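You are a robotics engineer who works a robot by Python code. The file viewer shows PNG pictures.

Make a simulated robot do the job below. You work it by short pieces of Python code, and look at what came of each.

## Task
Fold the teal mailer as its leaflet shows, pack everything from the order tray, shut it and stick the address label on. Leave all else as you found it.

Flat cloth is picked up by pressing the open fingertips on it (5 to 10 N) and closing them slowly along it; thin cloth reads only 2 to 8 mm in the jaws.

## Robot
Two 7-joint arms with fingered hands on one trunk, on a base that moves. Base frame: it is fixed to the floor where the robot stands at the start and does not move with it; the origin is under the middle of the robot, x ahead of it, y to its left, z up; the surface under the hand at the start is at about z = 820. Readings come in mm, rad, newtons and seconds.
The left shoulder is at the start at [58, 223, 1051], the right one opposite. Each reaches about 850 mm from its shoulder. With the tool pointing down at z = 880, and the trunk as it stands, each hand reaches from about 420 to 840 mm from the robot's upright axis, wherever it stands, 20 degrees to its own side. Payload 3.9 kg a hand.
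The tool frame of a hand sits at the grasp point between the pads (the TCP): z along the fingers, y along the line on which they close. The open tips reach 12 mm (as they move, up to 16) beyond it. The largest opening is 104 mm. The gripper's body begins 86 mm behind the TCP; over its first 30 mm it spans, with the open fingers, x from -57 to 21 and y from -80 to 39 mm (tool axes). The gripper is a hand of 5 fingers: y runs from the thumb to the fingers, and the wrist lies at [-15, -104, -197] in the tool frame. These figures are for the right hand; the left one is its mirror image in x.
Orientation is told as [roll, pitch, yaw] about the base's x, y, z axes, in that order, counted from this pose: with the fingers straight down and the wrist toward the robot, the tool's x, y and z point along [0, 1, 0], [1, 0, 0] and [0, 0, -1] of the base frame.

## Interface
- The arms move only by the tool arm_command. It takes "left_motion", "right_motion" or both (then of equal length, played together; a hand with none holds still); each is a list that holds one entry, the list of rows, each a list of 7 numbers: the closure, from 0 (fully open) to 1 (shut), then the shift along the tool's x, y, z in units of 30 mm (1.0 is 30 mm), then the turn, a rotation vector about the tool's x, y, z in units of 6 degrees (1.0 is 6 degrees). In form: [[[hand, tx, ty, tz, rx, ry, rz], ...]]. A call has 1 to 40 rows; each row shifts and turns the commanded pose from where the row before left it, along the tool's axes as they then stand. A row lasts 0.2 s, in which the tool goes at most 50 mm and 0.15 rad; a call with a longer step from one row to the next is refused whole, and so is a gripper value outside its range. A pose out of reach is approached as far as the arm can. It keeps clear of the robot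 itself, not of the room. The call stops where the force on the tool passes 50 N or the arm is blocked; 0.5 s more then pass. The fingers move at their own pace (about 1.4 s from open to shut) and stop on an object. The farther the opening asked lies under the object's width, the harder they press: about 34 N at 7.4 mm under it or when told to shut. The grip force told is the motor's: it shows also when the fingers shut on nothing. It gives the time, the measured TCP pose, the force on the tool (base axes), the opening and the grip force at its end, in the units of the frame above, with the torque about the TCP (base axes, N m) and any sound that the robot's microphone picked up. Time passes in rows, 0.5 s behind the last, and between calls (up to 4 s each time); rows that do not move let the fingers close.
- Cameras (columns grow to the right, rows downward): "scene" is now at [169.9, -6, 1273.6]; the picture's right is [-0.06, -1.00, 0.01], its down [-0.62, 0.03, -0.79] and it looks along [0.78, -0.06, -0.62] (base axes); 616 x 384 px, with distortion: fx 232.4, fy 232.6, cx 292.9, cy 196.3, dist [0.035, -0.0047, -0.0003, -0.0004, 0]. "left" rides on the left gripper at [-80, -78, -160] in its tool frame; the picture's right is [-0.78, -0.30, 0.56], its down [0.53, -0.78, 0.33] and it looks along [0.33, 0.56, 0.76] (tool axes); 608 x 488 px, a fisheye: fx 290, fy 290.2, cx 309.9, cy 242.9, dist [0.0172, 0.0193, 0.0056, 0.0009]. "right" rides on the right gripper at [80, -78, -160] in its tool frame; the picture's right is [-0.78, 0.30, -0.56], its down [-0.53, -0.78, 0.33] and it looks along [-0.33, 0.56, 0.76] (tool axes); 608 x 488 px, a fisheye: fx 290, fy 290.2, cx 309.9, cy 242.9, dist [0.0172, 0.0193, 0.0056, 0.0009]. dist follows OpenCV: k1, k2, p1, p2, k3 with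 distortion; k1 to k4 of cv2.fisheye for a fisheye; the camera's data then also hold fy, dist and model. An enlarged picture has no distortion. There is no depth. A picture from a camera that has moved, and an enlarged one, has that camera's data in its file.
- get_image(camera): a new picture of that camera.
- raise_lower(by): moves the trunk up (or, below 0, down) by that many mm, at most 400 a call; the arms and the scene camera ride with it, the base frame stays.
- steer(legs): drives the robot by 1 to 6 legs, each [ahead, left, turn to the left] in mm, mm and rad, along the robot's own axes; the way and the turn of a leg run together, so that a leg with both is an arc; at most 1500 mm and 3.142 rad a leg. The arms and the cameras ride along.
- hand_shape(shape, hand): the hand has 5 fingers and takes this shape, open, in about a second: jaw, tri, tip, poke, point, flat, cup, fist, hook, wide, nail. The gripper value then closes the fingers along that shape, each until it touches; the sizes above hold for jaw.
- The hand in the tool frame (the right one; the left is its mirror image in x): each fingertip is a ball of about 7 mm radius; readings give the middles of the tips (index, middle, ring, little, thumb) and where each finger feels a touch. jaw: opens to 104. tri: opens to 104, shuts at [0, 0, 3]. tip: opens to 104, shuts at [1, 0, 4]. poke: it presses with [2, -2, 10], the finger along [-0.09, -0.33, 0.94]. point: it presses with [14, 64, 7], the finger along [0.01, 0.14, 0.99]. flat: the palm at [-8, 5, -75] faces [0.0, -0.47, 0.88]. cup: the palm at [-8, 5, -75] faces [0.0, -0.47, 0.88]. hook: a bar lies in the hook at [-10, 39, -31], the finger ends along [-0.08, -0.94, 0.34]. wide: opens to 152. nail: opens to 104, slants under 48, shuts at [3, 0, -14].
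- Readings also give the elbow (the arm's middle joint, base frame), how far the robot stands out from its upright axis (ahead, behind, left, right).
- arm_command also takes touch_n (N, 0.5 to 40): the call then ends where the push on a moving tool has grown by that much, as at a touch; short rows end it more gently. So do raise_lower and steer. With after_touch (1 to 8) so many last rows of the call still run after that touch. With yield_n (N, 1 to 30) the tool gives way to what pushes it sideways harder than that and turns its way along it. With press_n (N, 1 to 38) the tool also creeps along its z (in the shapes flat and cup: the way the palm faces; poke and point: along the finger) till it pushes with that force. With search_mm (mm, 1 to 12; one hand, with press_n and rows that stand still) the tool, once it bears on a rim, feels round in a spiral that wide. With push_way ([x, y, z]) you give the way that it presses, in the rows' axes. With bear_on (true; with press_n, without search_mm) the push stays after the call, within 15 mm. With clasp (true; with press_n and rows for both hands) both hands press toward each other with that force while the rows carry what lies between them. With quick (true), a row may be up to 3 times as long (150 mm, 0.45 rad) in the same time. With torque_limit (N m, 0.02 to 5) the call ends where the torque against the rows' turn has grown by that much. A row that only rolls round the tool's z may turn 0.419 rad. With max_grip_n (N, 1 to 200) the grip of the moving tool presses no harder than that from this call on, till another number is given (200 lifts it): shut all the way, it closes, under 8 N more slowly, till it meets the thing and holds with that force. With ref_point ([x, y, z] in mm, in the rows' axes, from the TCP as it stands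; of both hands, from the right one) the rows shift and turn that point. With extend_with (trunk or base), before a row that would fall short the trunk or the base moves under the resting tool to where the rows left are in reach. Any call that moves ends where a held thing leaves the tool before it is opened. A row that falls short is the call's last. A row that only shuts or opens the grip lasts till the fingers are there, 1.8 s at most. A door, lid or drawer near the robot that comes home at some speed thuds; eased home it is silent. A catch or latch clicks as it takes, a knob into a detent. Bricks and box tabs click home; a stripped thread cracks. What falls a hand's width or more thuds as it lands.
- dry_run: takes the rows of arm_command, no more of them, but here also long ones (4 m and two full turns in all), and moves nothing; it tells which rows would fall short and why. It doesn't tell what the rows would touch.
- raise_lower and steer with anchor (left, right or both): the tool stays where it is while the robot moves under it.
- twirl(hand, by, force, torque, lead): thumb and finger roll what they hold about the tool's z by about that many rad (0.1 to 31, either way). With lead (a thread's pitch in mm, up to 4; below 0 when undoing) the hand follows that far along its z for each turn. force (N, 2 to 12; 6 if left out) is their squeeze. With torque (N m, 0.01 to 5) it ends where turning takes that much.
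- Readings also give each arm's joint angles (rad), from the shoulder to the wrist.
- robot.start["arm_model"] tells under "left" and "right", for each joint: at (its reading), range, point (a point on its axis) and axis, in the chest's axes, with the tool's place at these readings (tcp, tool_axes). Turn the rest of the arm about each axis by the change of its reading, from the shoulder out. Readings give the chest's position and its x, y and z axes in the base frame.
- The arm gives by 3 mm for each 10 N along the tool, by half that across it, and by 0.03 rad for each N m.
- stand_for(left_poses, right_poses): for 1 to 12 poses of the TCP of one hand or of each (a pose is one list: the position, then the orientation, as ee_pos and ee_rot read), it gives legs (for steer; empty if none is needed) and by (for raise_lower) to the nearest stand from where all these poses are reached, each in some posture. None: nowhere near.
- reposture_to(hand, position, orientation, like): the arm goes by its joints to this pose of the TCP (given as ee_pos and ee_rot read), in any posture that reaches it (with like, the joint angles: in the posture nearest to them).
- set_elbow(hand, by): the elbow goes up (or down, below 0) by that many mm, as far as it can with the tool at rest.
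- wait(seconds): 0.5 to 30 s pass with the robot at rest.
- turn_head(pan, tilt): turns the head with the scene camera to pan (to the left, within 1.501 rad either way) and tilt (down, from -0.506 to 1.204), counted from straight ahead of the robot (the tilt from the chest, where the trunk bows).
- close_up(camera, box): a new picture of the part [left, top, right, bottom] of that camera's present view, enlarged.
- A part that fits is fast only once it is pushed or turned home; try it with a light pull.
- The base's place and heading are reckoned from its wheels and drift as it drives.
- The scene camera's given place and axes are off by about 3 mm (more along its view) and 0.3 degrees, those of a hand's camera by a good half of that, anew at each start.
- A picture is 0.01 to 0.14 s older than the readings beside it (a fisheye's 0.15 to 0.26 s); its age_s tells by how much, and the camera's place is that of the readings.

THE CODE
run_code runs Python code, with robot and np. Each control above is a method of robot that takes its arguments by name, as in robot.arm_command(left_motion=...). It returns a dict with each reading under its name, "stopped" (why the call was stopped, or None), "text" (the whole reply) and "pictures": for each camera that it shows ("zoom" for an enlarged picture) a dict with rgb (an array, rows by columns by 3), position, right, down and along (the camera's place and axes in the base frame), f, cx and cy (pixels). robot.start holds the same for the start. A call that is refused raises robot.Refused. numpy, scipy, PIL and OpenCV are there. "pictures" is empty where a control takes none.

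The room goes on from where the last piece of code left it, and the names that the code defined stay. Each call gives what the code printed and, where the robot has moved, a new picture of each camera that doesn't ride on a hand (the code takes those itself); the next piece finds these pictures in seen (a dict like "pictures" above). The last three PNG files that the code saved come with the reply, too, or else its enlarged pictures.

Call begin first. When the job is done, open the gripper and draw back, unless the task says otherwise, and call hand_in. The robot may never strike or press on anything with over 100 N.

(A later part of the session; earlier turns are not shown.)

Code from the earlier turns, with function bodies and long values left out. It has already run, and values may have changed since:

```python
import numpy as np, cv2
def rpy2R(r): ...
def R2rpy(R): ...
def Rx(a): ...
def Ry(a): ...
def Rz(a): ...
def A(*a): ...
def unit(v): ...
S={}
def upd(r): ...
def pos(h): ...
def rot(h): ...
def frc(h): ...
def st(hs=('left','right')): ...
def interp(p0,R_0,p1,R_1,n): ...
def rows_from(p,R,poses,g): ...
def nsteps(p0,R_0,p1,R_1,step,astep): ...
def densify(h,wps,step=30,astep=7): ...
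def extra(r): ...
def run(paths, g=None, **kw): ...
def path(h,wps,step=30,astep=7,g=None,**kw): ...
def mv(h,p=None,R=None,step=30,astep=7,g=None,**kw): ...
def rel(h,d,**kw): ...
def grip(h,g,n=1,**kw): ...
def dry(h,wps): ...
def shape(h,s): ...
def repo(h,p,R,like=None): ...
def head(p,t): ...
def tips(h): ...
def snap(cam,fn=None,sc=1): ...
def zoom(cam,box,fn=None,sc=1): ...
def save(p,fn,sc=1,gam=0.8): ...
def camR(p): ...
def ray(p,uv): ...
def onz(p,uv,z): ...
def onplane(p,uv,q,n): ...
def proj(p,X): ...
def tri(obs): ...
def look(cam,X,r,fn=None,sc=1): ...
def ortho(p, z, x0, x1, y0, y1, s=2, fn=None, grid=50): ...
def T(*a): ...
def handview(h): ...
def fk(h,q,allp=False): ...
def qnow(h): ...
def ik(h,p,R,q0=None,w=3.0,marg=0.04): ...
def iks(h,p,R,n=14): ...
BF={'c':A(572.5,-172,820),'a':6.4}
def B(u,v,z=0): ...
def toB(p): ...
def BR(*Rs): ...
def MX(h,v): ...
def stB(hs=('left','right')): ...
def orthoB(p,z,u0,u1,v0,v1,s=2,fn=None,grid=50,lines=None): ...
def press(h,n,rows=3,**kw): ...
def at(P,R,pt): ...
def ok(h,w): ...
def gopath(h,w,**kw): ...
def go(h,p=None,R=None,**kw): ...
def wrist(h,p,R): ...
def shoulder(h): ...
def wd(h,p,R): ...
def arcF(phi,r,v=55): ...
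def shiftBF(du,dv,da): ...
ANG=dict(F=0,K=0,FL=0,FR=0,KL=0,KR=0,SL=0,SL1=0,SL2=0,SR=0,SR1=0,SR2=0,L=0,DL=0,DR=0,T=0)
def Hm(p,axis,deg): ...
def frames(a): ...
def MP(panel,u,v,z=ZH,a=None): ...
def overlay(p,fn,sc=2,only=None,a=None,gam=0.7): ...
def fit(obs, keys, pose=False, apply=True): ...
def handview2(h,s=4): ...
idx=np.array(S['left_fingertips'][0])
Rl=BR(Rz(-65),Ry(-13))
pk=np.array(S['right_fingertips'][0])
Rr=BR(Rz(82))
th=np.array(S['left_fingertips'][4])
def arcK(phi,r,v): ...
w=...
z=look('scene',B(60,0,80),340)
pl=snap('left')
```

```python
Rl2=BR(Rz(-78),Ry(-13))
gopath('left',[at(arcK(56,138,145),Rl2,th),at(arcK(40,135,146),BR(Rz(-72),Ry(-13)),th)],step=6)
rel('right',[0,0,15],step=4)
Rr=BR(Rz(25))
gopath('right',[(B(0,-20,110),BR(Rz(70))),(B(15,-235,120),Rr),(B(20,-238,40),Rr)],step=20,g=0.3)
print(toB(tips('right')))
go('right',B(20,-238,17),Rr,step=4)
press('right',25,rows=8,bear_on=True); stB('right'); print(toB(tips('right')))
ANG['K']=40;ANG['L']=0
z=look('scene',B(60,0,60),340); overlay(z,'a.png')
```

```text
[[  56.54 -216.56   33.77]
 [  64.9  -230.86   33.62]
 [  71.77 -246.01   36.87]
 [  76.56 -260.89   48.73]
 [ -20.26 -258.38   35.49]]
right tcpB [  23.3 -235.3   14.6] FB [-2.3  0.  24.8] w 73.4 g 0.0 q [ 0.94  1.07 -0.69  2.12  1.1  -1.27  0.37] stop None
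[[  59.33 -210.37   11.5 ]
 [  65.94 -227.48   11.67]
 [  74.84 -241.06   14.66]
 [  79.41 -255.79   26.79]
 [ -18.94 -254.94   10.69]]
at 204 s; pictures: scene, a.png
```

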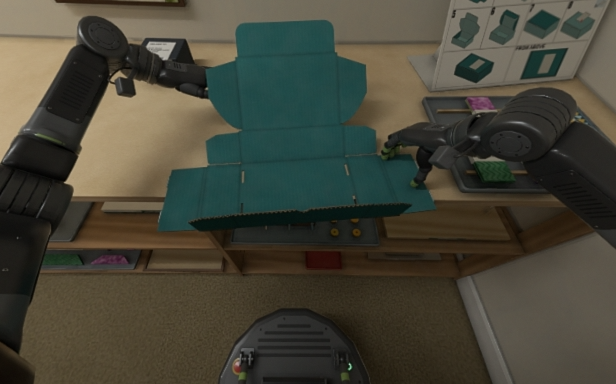

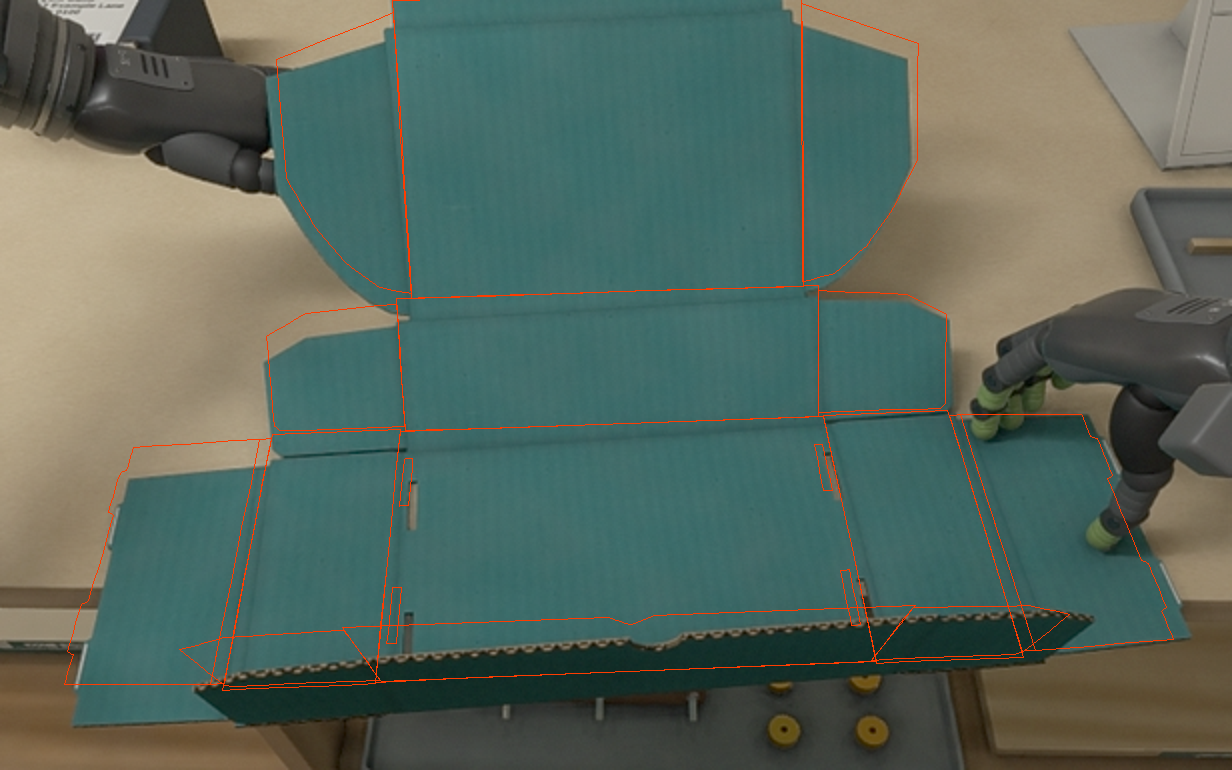

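```python
fit([(z,2,'SL2',(77,281.7),(128,480)),(z,2,'SL2',(-77,281.7),(73,726)),(z,2,'SR2',(-77,-281.7),(1190,636)),(z,2,'SR2',(77,-281.7),(1088,414)),(z,2,'DR',(290,-181.5),(907,59)),(z,2,'KL',(139.5,200),(264,362)),(z,2,'KR',(139.5,-200),(950,316)),(z,2,'FL',(-139.5,200),(195,690)),(z,2,'FR',(-139.5,-200),(1092,618))],['F','K','L'],pose=True); print(BF)
w=[at(arcK(58,138,143),BR(Rz(-80),Ry(-13)),th),at(arcK(72,140,142),BR(Rz(-85),Ry(-13)),th),at(arcK(85,140,142),BR(Rz(-90),Ry(-13)),th),at(arcK(97,140,142),BR(Rz(-92),Ry(-13)),th)]
for x in w:
    gopath('left',[x],step=6); grip('left',0,2); print(S['left_mean force'],S['right_mean force'],S.get('left_touch'))
ANG['K']=92;ANG['L']=5;ANG['DL']=15
z=look('scene',B(30,0,80),340); overlay(z,'a.png')
pl=snap('left'); overlay(pl,'l.png')
```

```text
{'F': 81.5, 'K': 41.6, 'L': -7.6, 'du': -11.2, 'dv': -6.4, 'da': 2.4} res [ 2. -1. -0.  1.  1.  1. -2. -1. -2. -1. -1. -1. -0.  2.  0. -1.  2.  0.]
{'c': array([ 473.3 , -179.43,  820.  ]), 'a': np.float64(5.264917618001607)}
[1.49, 0.27, -0.58] [-5.29, -2.16, 25.33] [None, None, None, None, [-47.7, 60.8, -50.1]]
[1.45, -0.29, -0.09] [-4.79, -2.04, 24.29] [None, None, None, None, [-50.1, 62.2, -48.2]]
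[1.09, 1.04, -0.54] [-3.59, -1.19, 24.35] [None, None, None, None, [-46.7, 63.8, -48.3]]
[1.11, 0.67, -0.27] [-2.77, -1.02, 24.07] [None, None, None, None, [-42.5, 65.8, -48.0]]
at 214 s; pictures: scene, a.png, l.png
```

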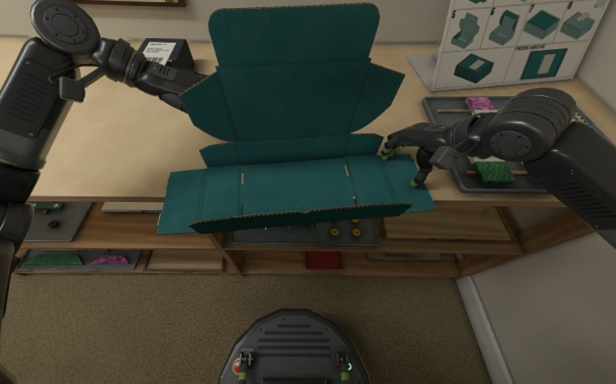

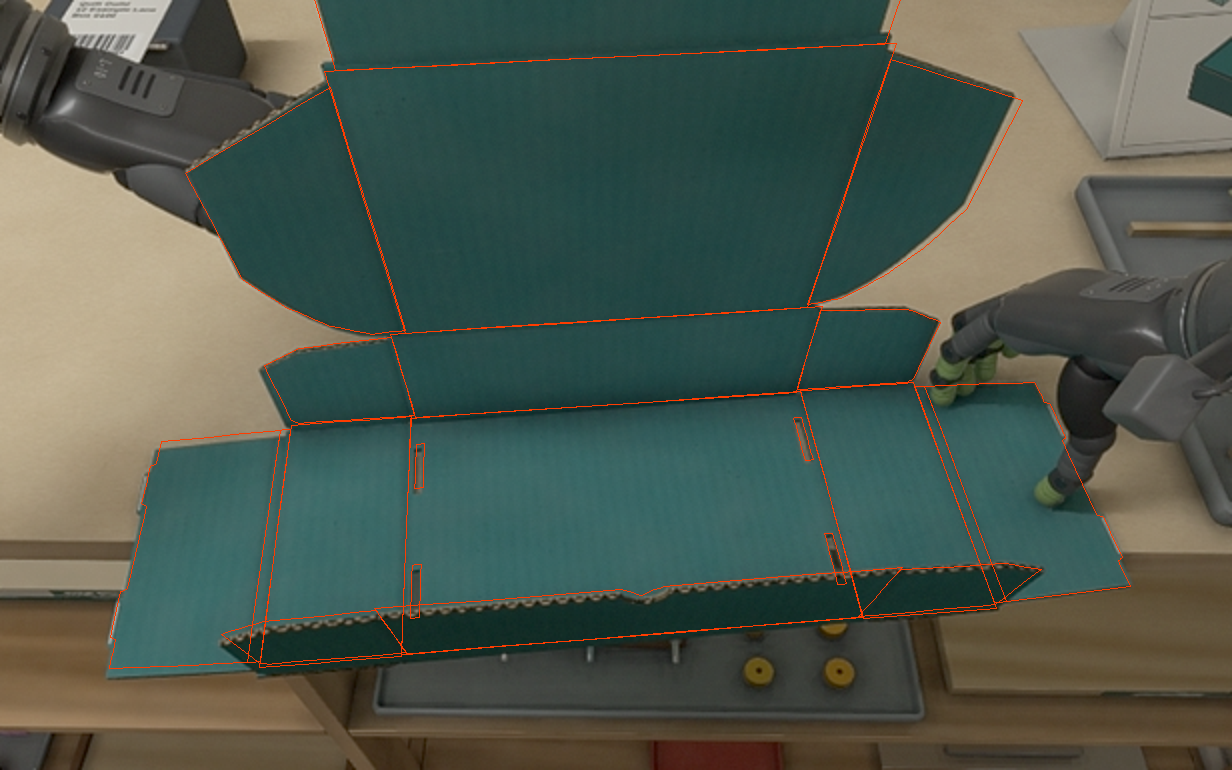

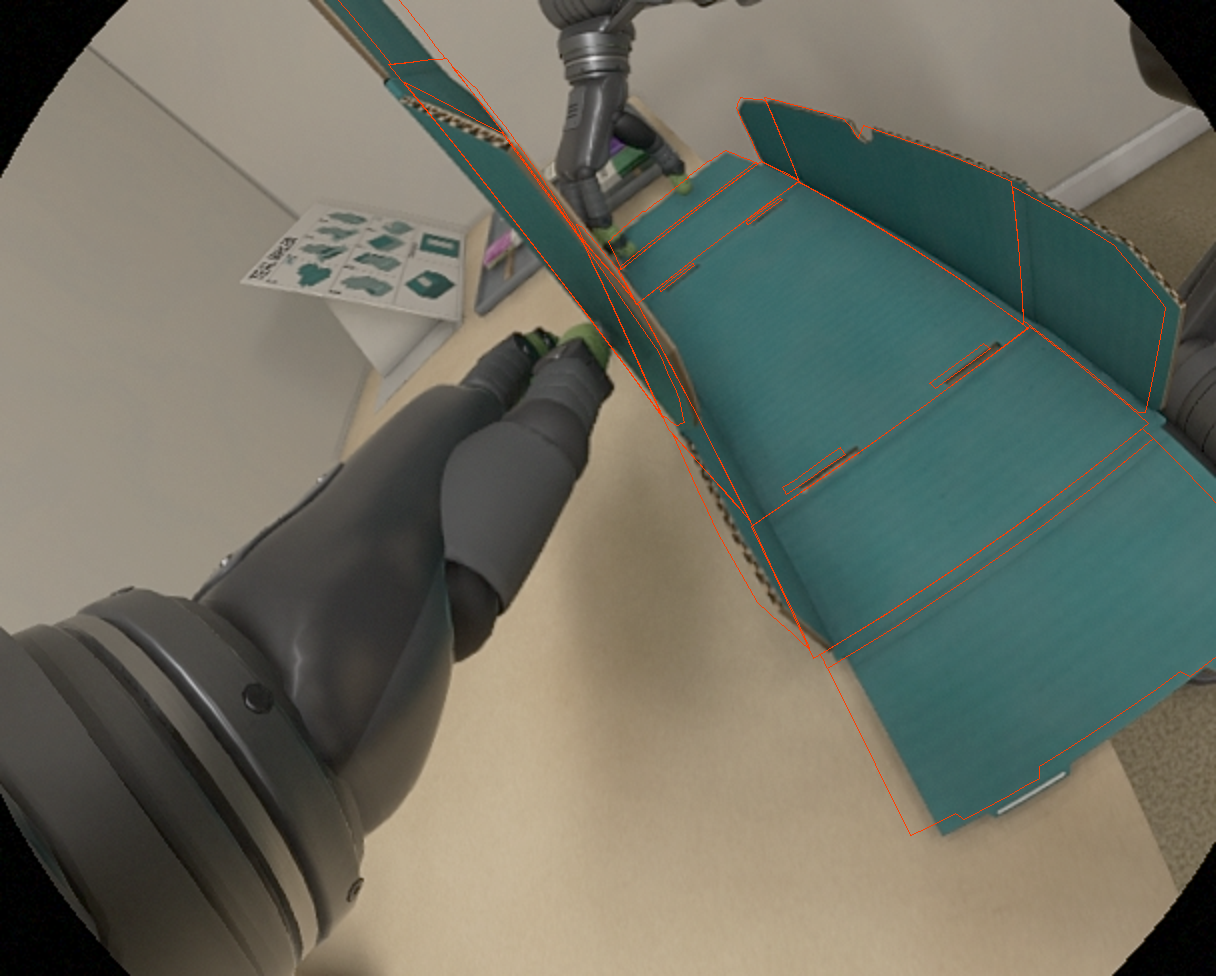

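```python
shiftBF(-2,0,0.5)
Rl3=BR(Rz(-92),Ry(-13))
w=[at(arcK(108,140,140),Rl3,th),at(arcK(121,140,140),Rl3,th)]
for x in w:
    gopath('left',[x],step=5); grip('left',0,2); print(S['left_mean force'],S['right_mean force'],S.get('left_touch'))
ANG['K']=115;ANG['L']=7;ANG['DL']=10
pl=snap('left'); overlay(pl,'l.png')
gopath('left',[at(arcK(100,140,142),Rl3,th),at(arcK(80,140,145),Rl3,th)],step=6)
ANG['K']=90;ANG['L']=0;ANG['DL']=0
pl=snap('left'); overlay(pl,'l2.png')
z=look('scene',B(30,0,80),340); overlay(z,'a.png')
```

```text
BF {'c': array([ 471.31, -179.61,  820.  ]), 'a': np.float64(5.764917618001607)}
[1.1, 0.82, 0.13] [-1.76, -0.43, 23.73] [None, None, None, None, [-39.6, 61.8, -40.0]]
[0.78, 0.28, 0.28] [-0.05, -0.13, 25.18] [None, None, None, None, [-40.4, 60.8, -40.1]]
at 224 s; pictures: scene, l.png, l2.png, a.png
```

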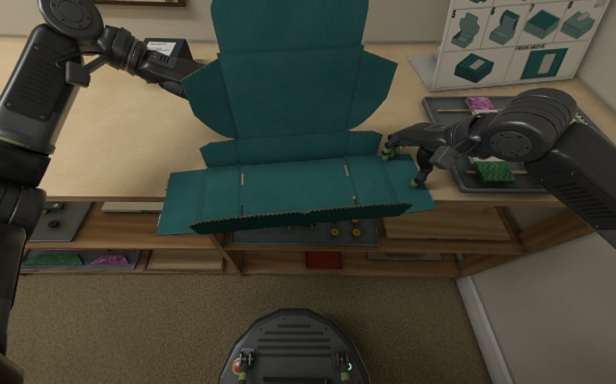

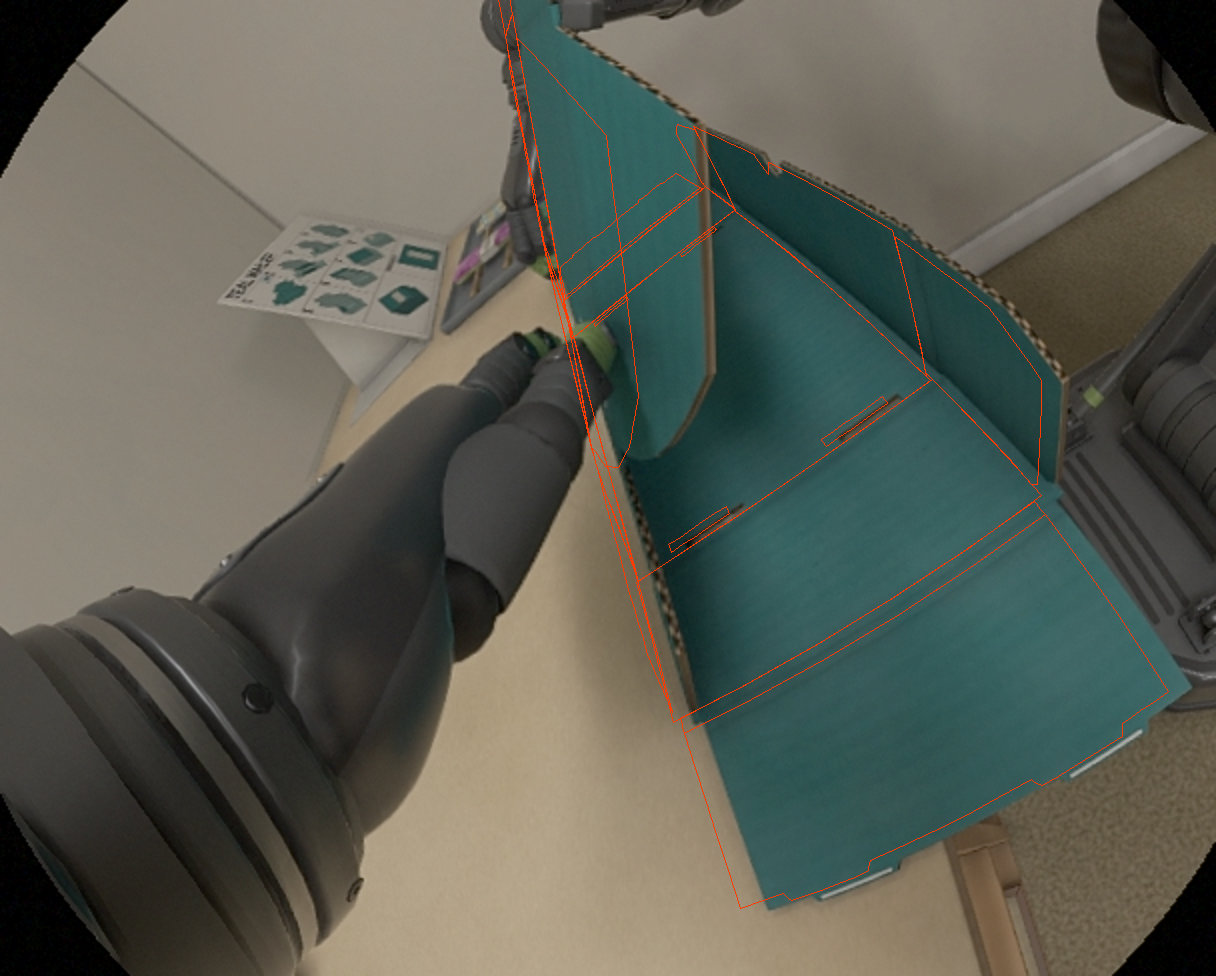

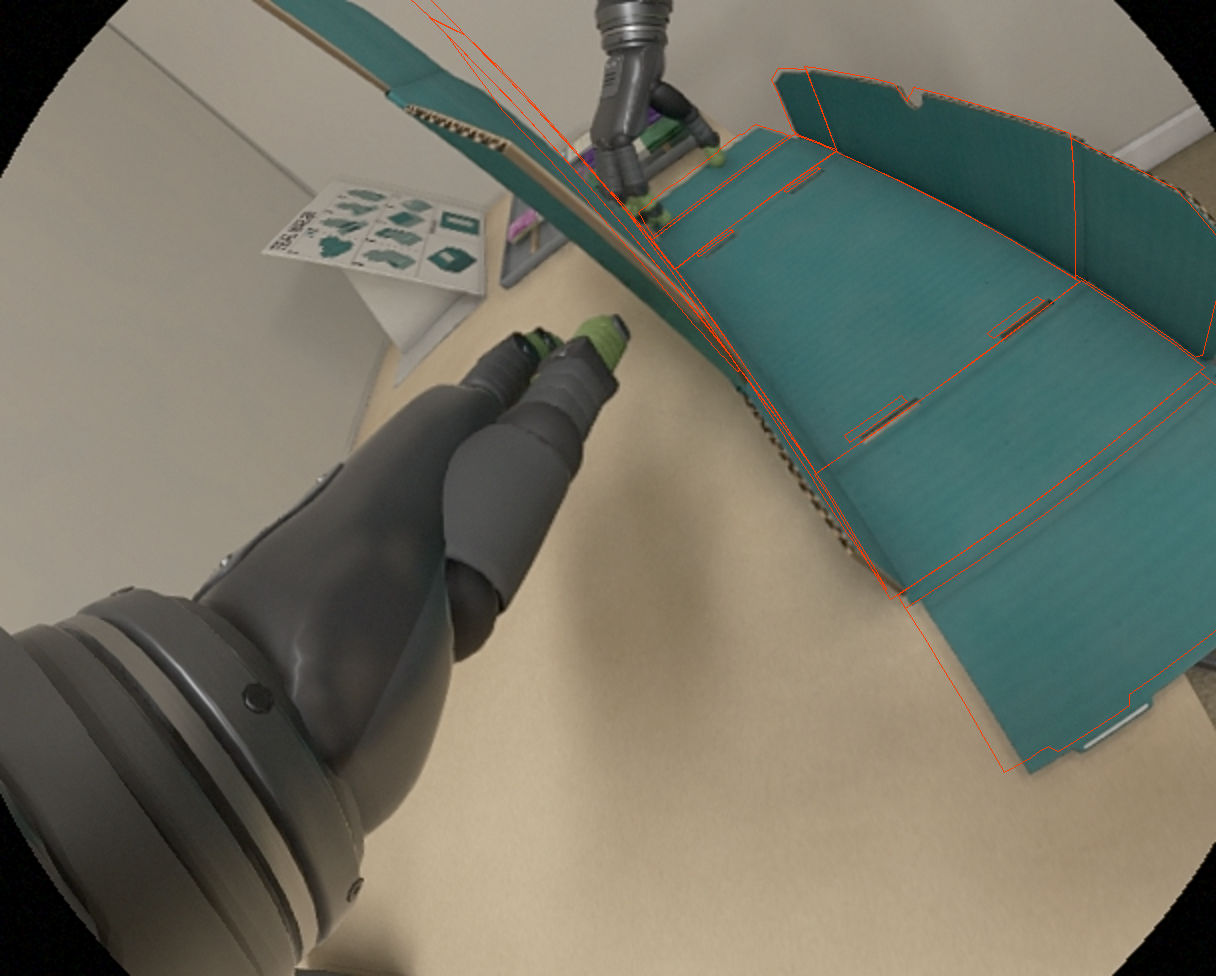

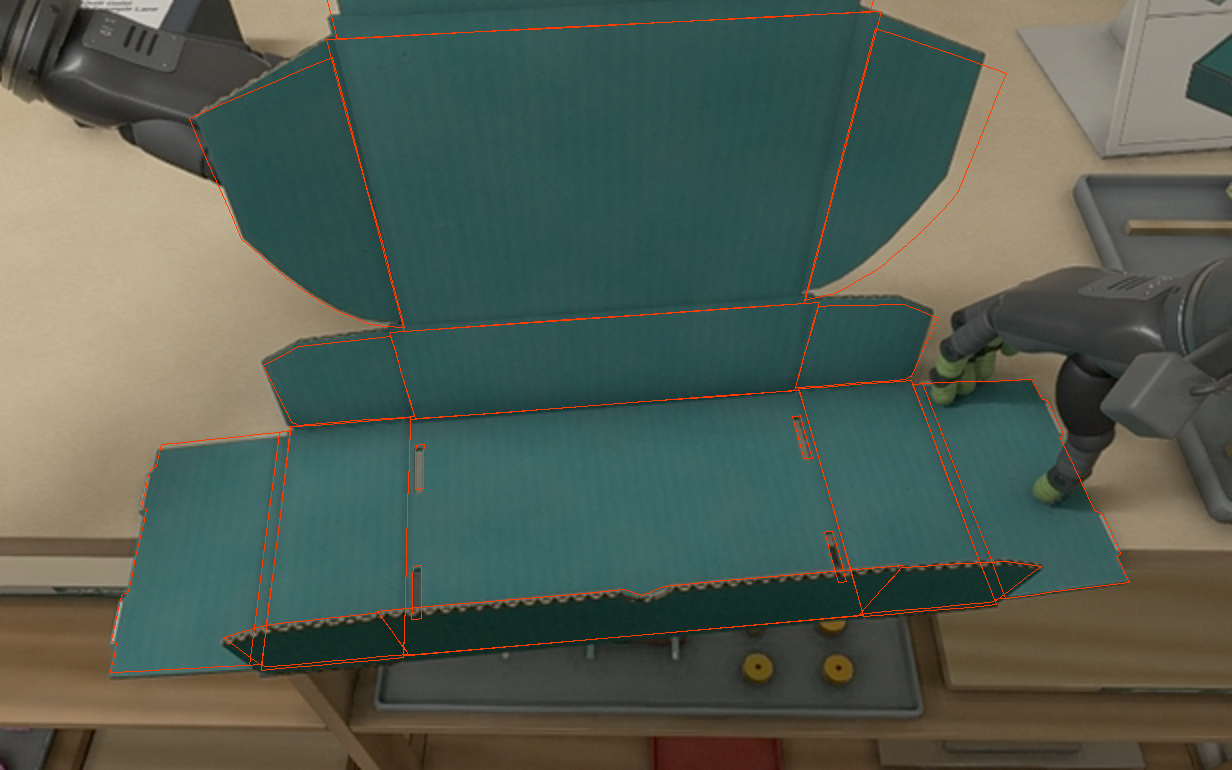

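```python
fit([(z,2,'SL2',(77,281.7),(159,447)),(z,2,'SL2',(-77,281.7),(110,677)),(z,2,'SR2',(-77,-281.7),(1129,581)),(z,2,'SR2',(77,-281.7),(1032,380)),(z,2,'DR',(290,-181.5),(984,54)),(z,2,'DL',(290,181.5),(193,118)),(z,2,'KL',(139.5,200),(263,360)),(z,2,'KR',(139.5,-200),(935,310)),(z,2,'FL',(-139.5,200),(223,639)),(z,2,'FR',(-139.5,-200),(1042,566))],['F','K','L','DL'],pose=True); print(BF)
gopath('left',[at(arcK(100,140,140),Rl3,th),at(arcK(115,140,138),Rl3,th),at(arcK(126,140,138),Rl3,th)],step=5); grip('left',0,4)
gopath('left',[at(arcK(100,140,142),Rl3,th),at(arcK(80,140,145),Rl3,th),at(arcK(80,140,260),Rl3,th)],step=8)
ANG['K']=90
pl=snap('left'); overlay(pl,'l2.png')
z=look('scene',B(30,0,80),340); overlay(z,'a.png')
```

```text
{'F': 82.3, 'K': 83.5, 'L': 1.1, 'DL': 17.4, 'du': -1.2, 'dv': 0.5, 'da': 0.3} res [ 0.  1. -1. -0. -0.  1. -2. -1.  5. -3.  0. -0.  0.  0. -3.  1. -1.  1. -1. -1.]
{'c': array([ 470.11, -179.26,  820.  ]), 'a': np.float64(6.015373256566844)}
at 237 s; pictures: scene, l2.png, a.png
```

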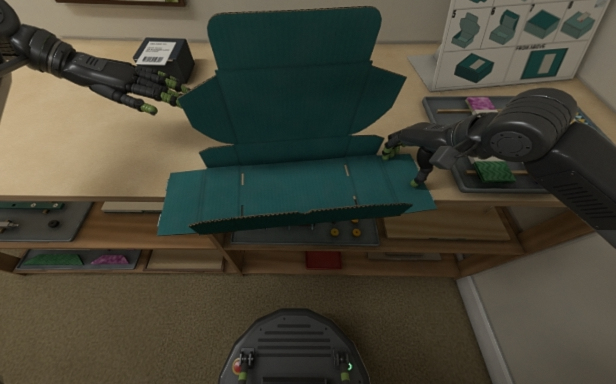

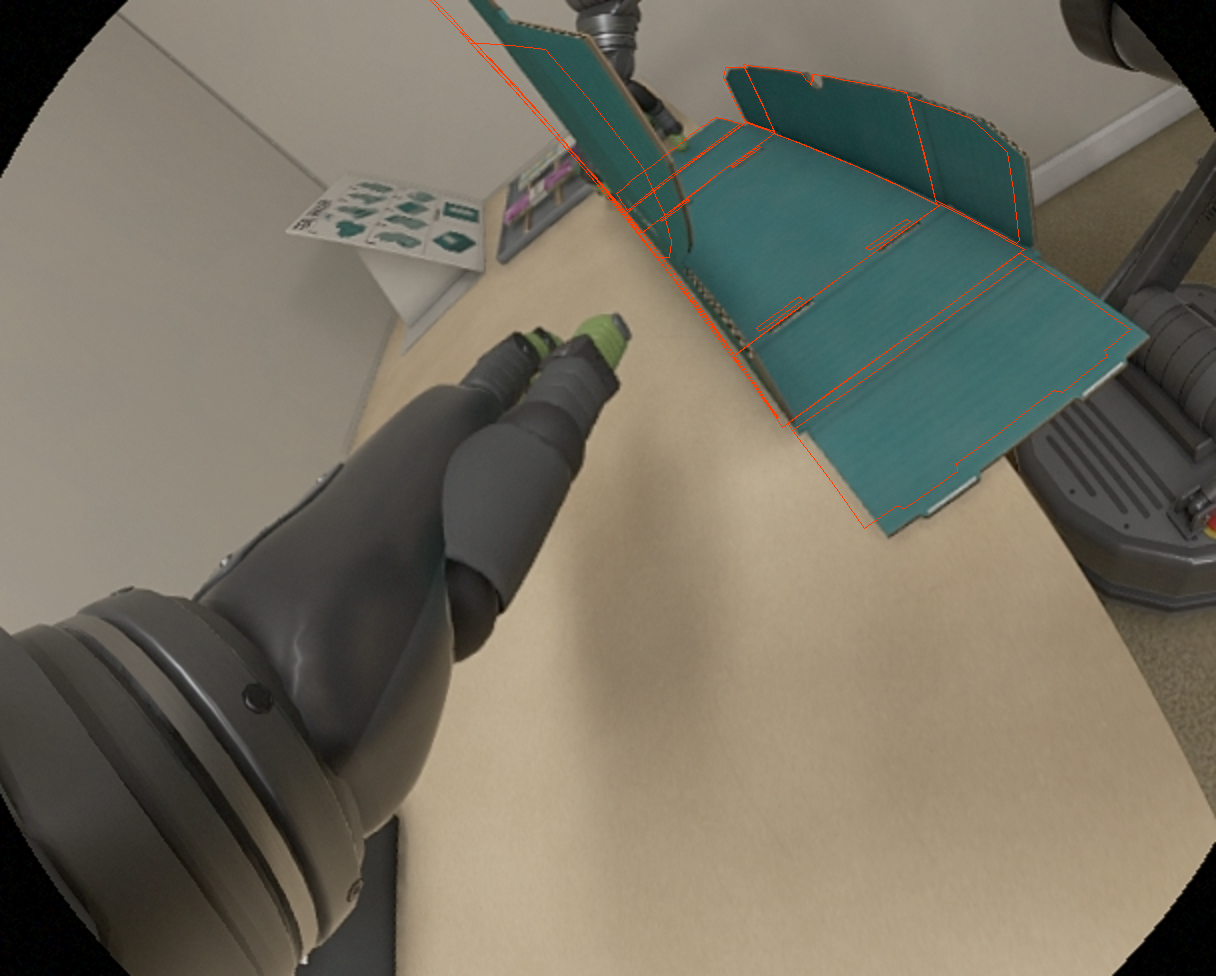

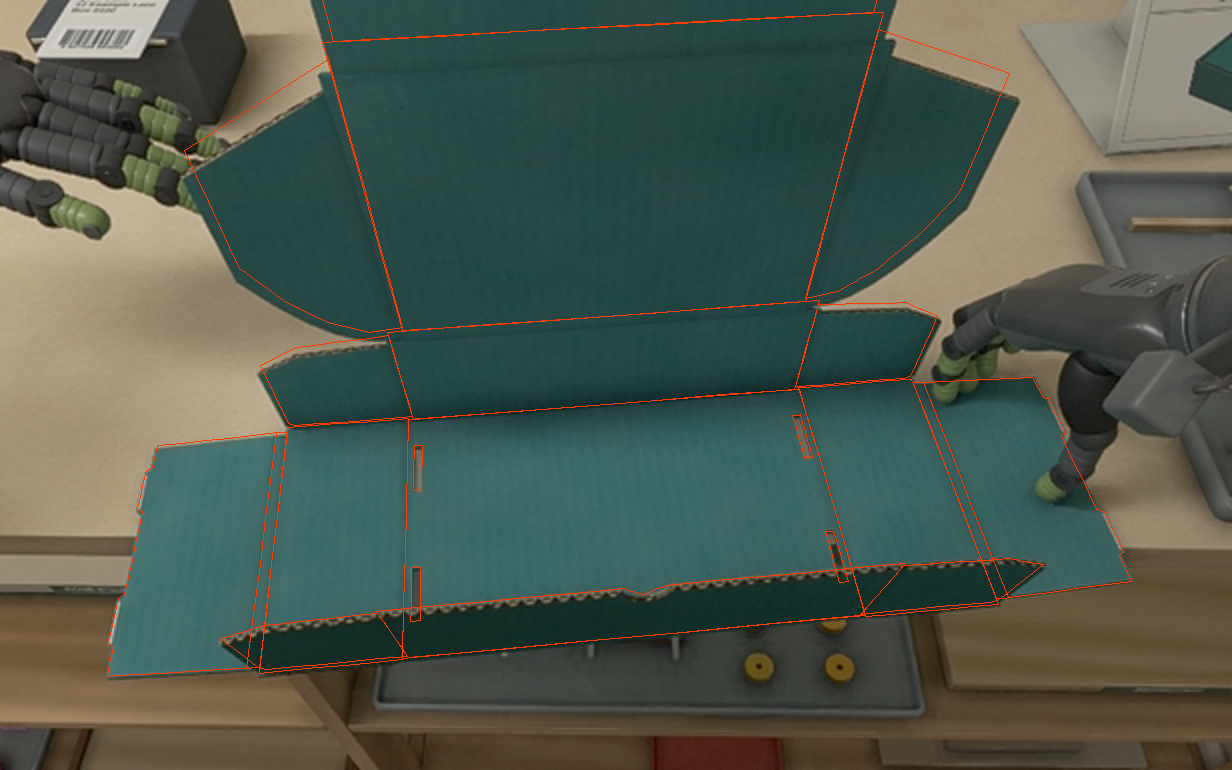

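```python
ANG['K']=93.5;ANG['L']=3.5;ANG['DL']=15
press('right',4,rows=6,bear_on=True); stB('right')
Rl=BR(Rz(-25),Ry(10))
mid=np.array(S['left_fingertips'][1])
w=[at(B(20,280,170),BR(Rz(-70),Ry(0)),mid),at(B(10,130,160),Rl,mid),at(B(45,90,40),Rl,mid),at(B(55,90,20),Rl,mid)]
print([wd('left',*x) for x in w])
gopath('left',w,step=20); print(toB(tips('left')))
gopath('left',[at(B(74+32,90,20),Rl,mid)],step=4,touch_n=5); stB()
c=B(20,-238,0); BF['c']=c+Rz(-5.6)@(BF['c']-c); BF['a']-=5.6
z=look('scene',B(30,0,80),340); overlay(z,'a.png')
```

```text
right tcpB [  23.4 -232.1   15.1] FB [-0.1  0.5  3.3] w 70.3 g 0.9 q [ 0.94  1.07 -0.68  2.13  1.11 -1.27  0.37] stop None
[384, 257, 261, 269]
[[ 36.26  68.73  30.27]
 [ 51.12  88.22  19.09]
 [ 55.58 110.15  29.17]
 [ 49.09 138.03  45.36]
 [ -6.97  58.05  58.47]]
left tcpB [  7.2 124.9  24.5] FB [-0.2  0.6 -0.7] w 95.9 g 0.1 q [ 1.51  0.8  -1.29  2.22  1.11 -1.52  1.03] stop None
right tcpB [  22.8 -232.4   14.9] FB [ 0.3 -1.8  4.2] w 73.0 g 0.1 q [ 0.95  1.07 -0.68  2.13  1.11 -1.28  0.37] stop None
at 249 s; pictures: scene, a.png
```

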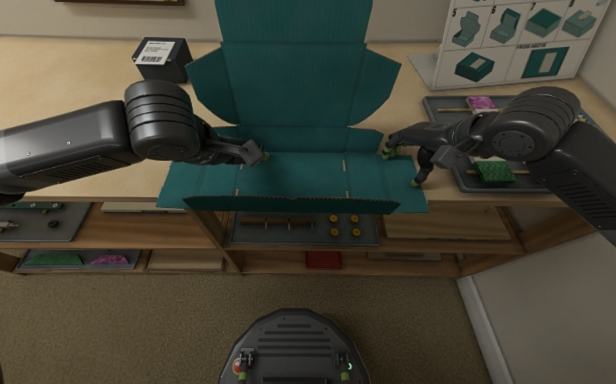

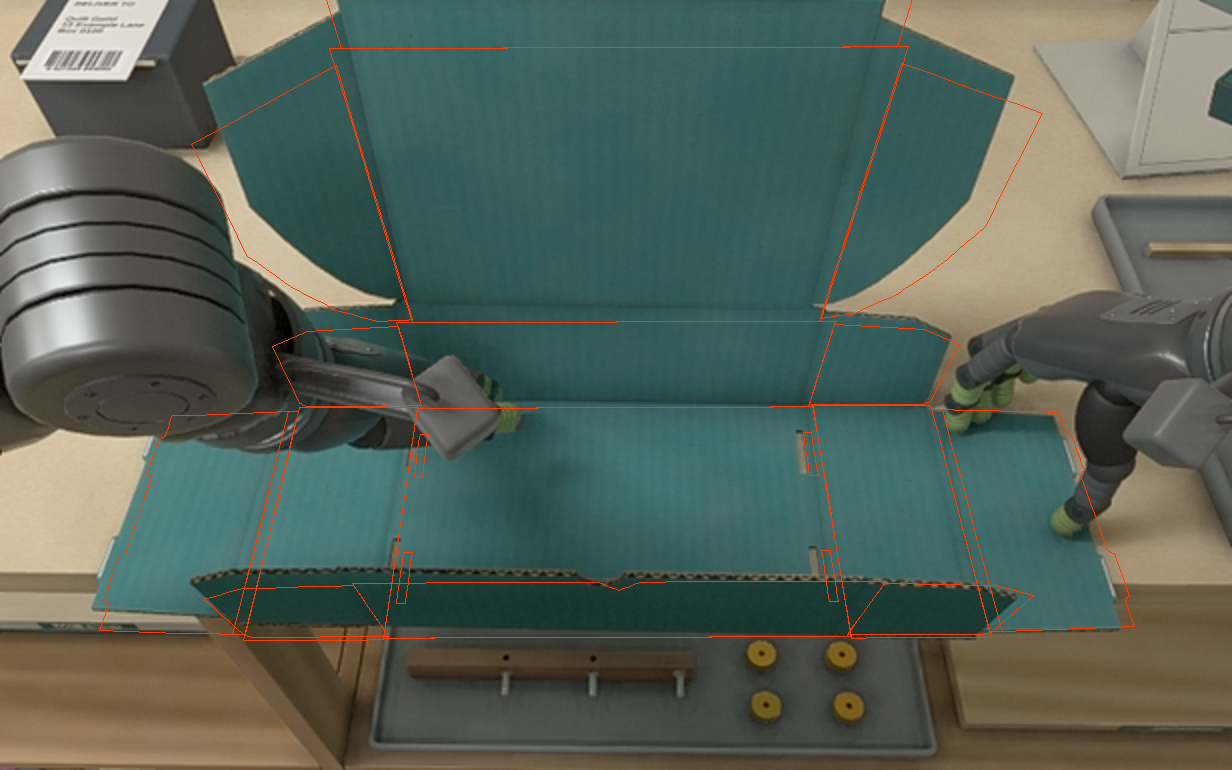

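```python
gopath('left',[at(B(45,90,40),rot('left'),mid),at(B(0,130,160),rot('left'),mid),at(B(0,300,170),BR(Rz(-70),Ry(0)),mid)],step=20)
rel('right',[0,0,15],step=5); go('right',B(20,-270,150),BR(Rz(60)),step=20)
r=upd(robot.steer(legs=[[-80,0,0]])); extra(r); print(S['robot x, y, heading'],r['stopped'])
head(0,0.75)
z=look('scene',B(30,0,60),340); overlay(z,'a.png')
pl=snap('left'); overlay(pl,'l.png')
pr=snap('right'); overlay(pr,'r.png')
```

```text
[-42.0, -172.5, 0.001] None
at 259 s; pictures: scene, a.png, l.png, r.png
```

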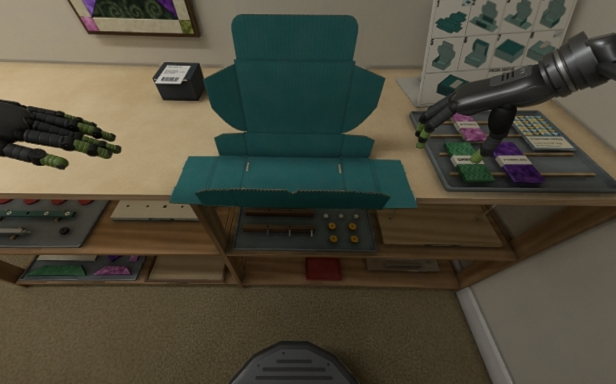

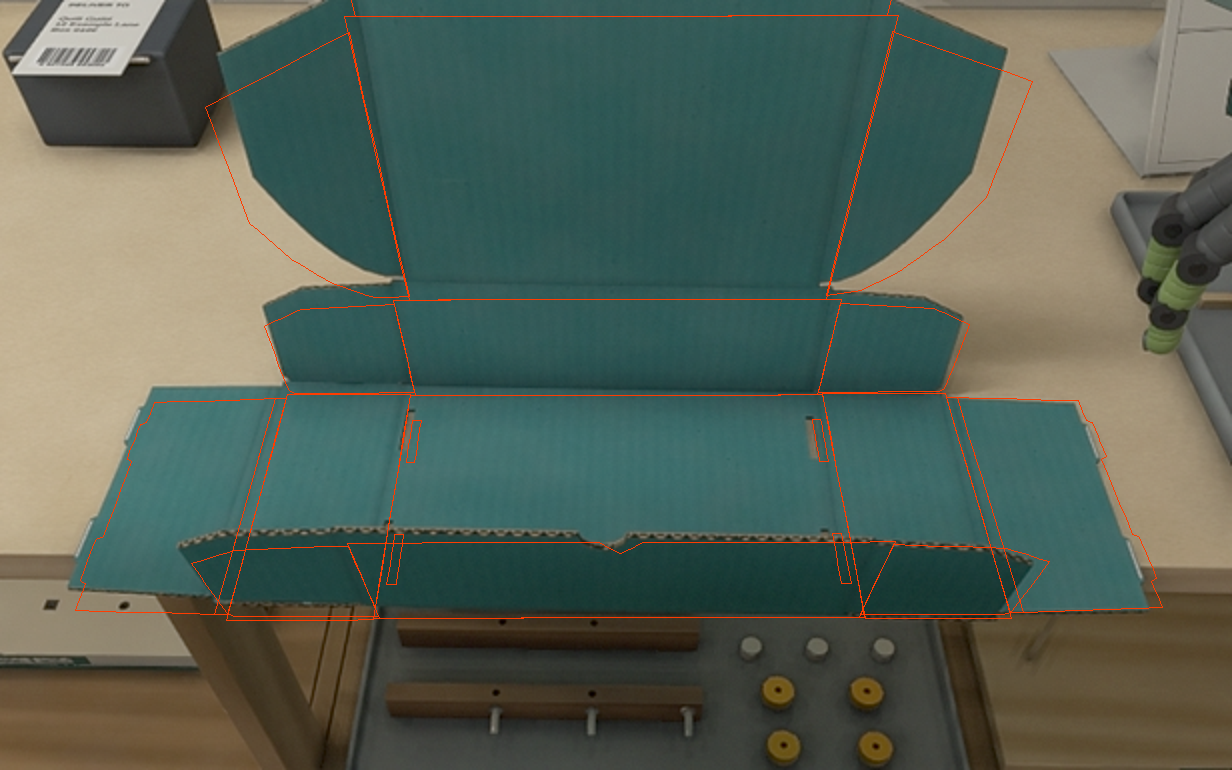

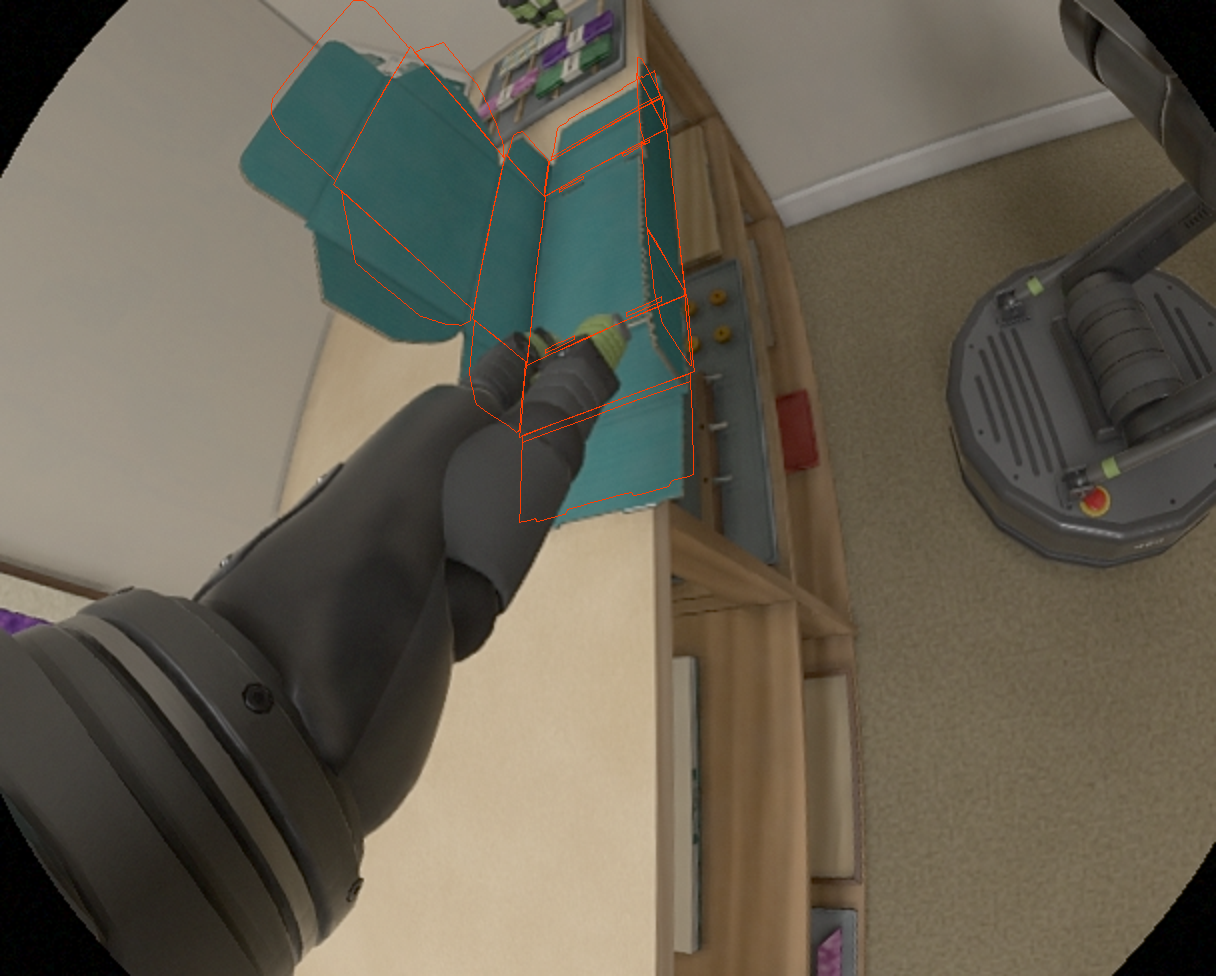

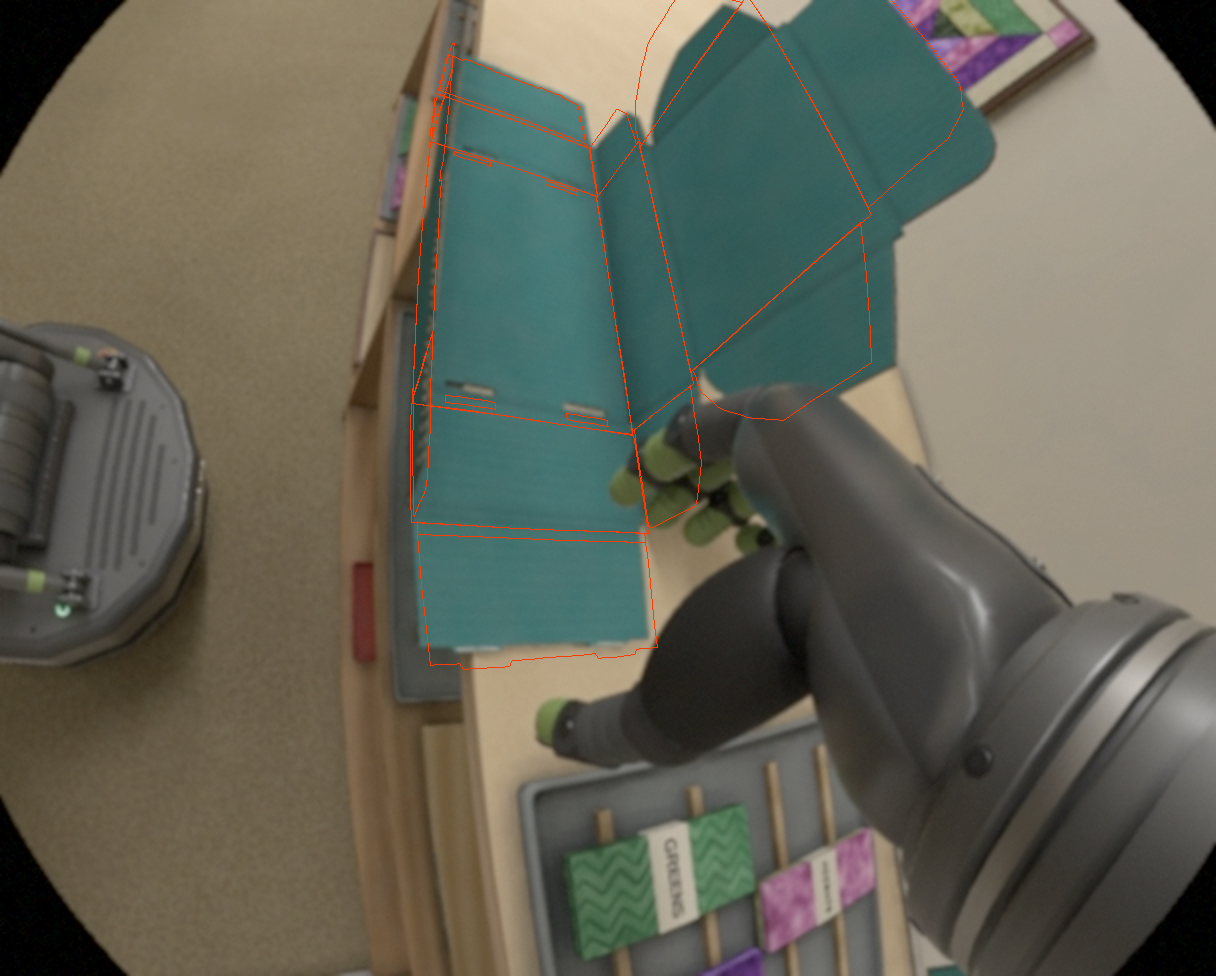

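```python
fit([(z,2,'SL2',(77,281.7),(152,387)),(z,2,'SL2',(-77,281.7),(69,587)),(z,2,'SR2',(-77,-281.7),(1147,607)),(z,2,'SR2',(77,-281.7),(1075,403)),(z,2,'DR',(290,-181.5),(1006,49)),(z,2,'DL',(290,181.5),(219,54)),(z,2,'KL',(139.5,200),(264,306)),(z,2,'KR',(139.5,-200),(962,315)),(z,2,'FL',(-139.5,200),(179,546)),(z,2,'FR',(-139.5,-200),(1033,563)),
 (pr,2,'L',(320,-115),(903,232)),(pl,2,'L',(320,115),(305,224)),(pl,2,'DL',(290,181.5),(323,301)),(pr,2,'DR',(290,-181.5),(896,363))],['F','K','L','DL'],pose=True); print(BF)
print(toB(onz(z,(10/2,555/2),820)),toB(onz(z,(1220/2,568/2),820)))
overlay(pr,'r.png')
```

```text
{'F': 80.9, 'K': 85.1, 'L': 5.5, 'DL': 11.0, 'du': 6.4, 'dv': 6.3, 'da': -1.6} res [ 2. -0. -1.  1. -0.  3. -3. -1.  3.  0. -5. -0.  1. -2. -3. -1. -0.  1. -3. -0.  0.  1. -2. -7. -6. -5.  3.  5.]
{'c': array([ 499.54, -169.66,  820.  ]), 'a': np.float64(-1.139912073374651)}
[-55.21 320.83   0.  ] [ -48.25 -330.27    0.  ]
at 259 s; pictures: r.png
```

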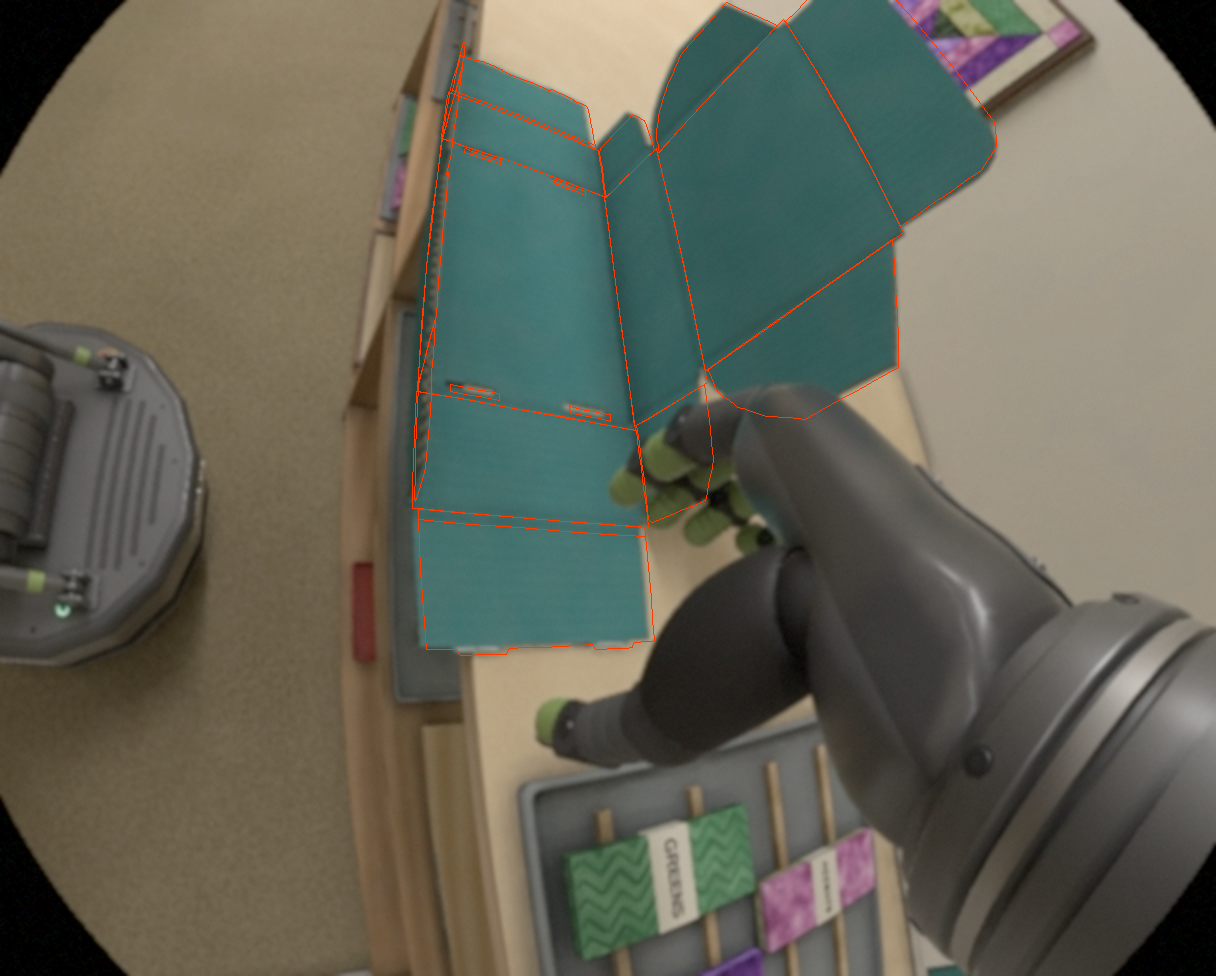

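```python
Rr=BR(Rz(80))
gopath('right',[(B(-15,-200,150),BR(Rz(70))),(B(-5,-10,130),Rr),(B(0,-10,35),Rr)],step=20,g=0.1)
go('right',B(0,-10,17),Rr,step=5)
press('right',18,rows=7,bear_on=True); stB('right')
ring=np.array(S['left_fingertips'][2])
Rl=BR(Rz(-58),Ry(-20))
w=[at(B(-110,180,140),BR(Rz(-75),Ry(-10)),ring),at(B(-130,60,110),BR(Rz(-70),Ry(-20)),ring),at(B(-120,20,58),BR(Rz(-65),Ry(-20)),ring),at(arcF(75,56,10),Rl,ring),at(arcF(92,56,10),Rl,ring),at(arcF(109,54,10),Rl,ring)]
print([wd('left',*x) for x in w],ok('left',w))
```

```text
right tcpB [  2.9 -11.2  13.4] FB [-2.2 -3.5 17.7] w 93.8 g 0.2 q [ 1.26  0.36 -0.91  1.49  1.35 -1.36 -0.48] stop None
[360, 273, 266, 262, 278, 294] True
at 267 s; pictures: scene
```

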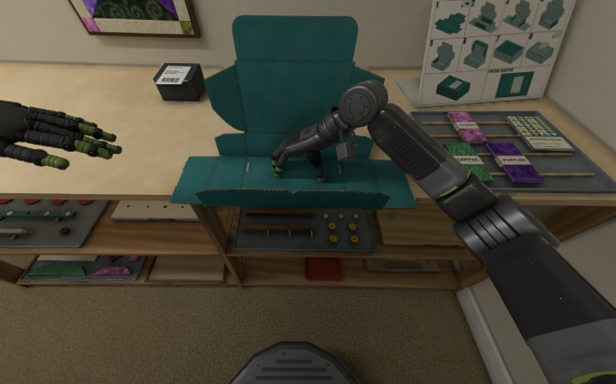

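```python
gopath('left',w[:3],step=15); print(toB(tips('left')))
gopath('left',w[3:],step=4); grip('left',0,3); print(S['left_mean force'],S.get('left_touch'))
ANG['F']=119
pr=snap('right'); overlay(pr,'r0.png')
gopath('left',[at(arcF(85,56,10),Rl,ring),at(arcF(72,58,10),Rl,ring),w[2]],step=5)
gopath('left',[w[1],w[0],at(B(-60,290,140),BR(Rz(-75),Ry(-10)),ring)],step=15)
ANG['F']=93
pr=snap('right'); overlay(pr,'r.png')
```

```text
[[-162.88    4.94   59.25]
 [-136.9     5.86   52.19]
 [-120.38   21.47   58.23]
 [-110.65   54.41   63.49]
 [-206.83   33.16   66.32]]
[-1.5, -0.25, 2.41] [None, None, None, [60.2, 81.7, -37.0], None]
at 287 s; pictures: scene, r0.png, r.png
```

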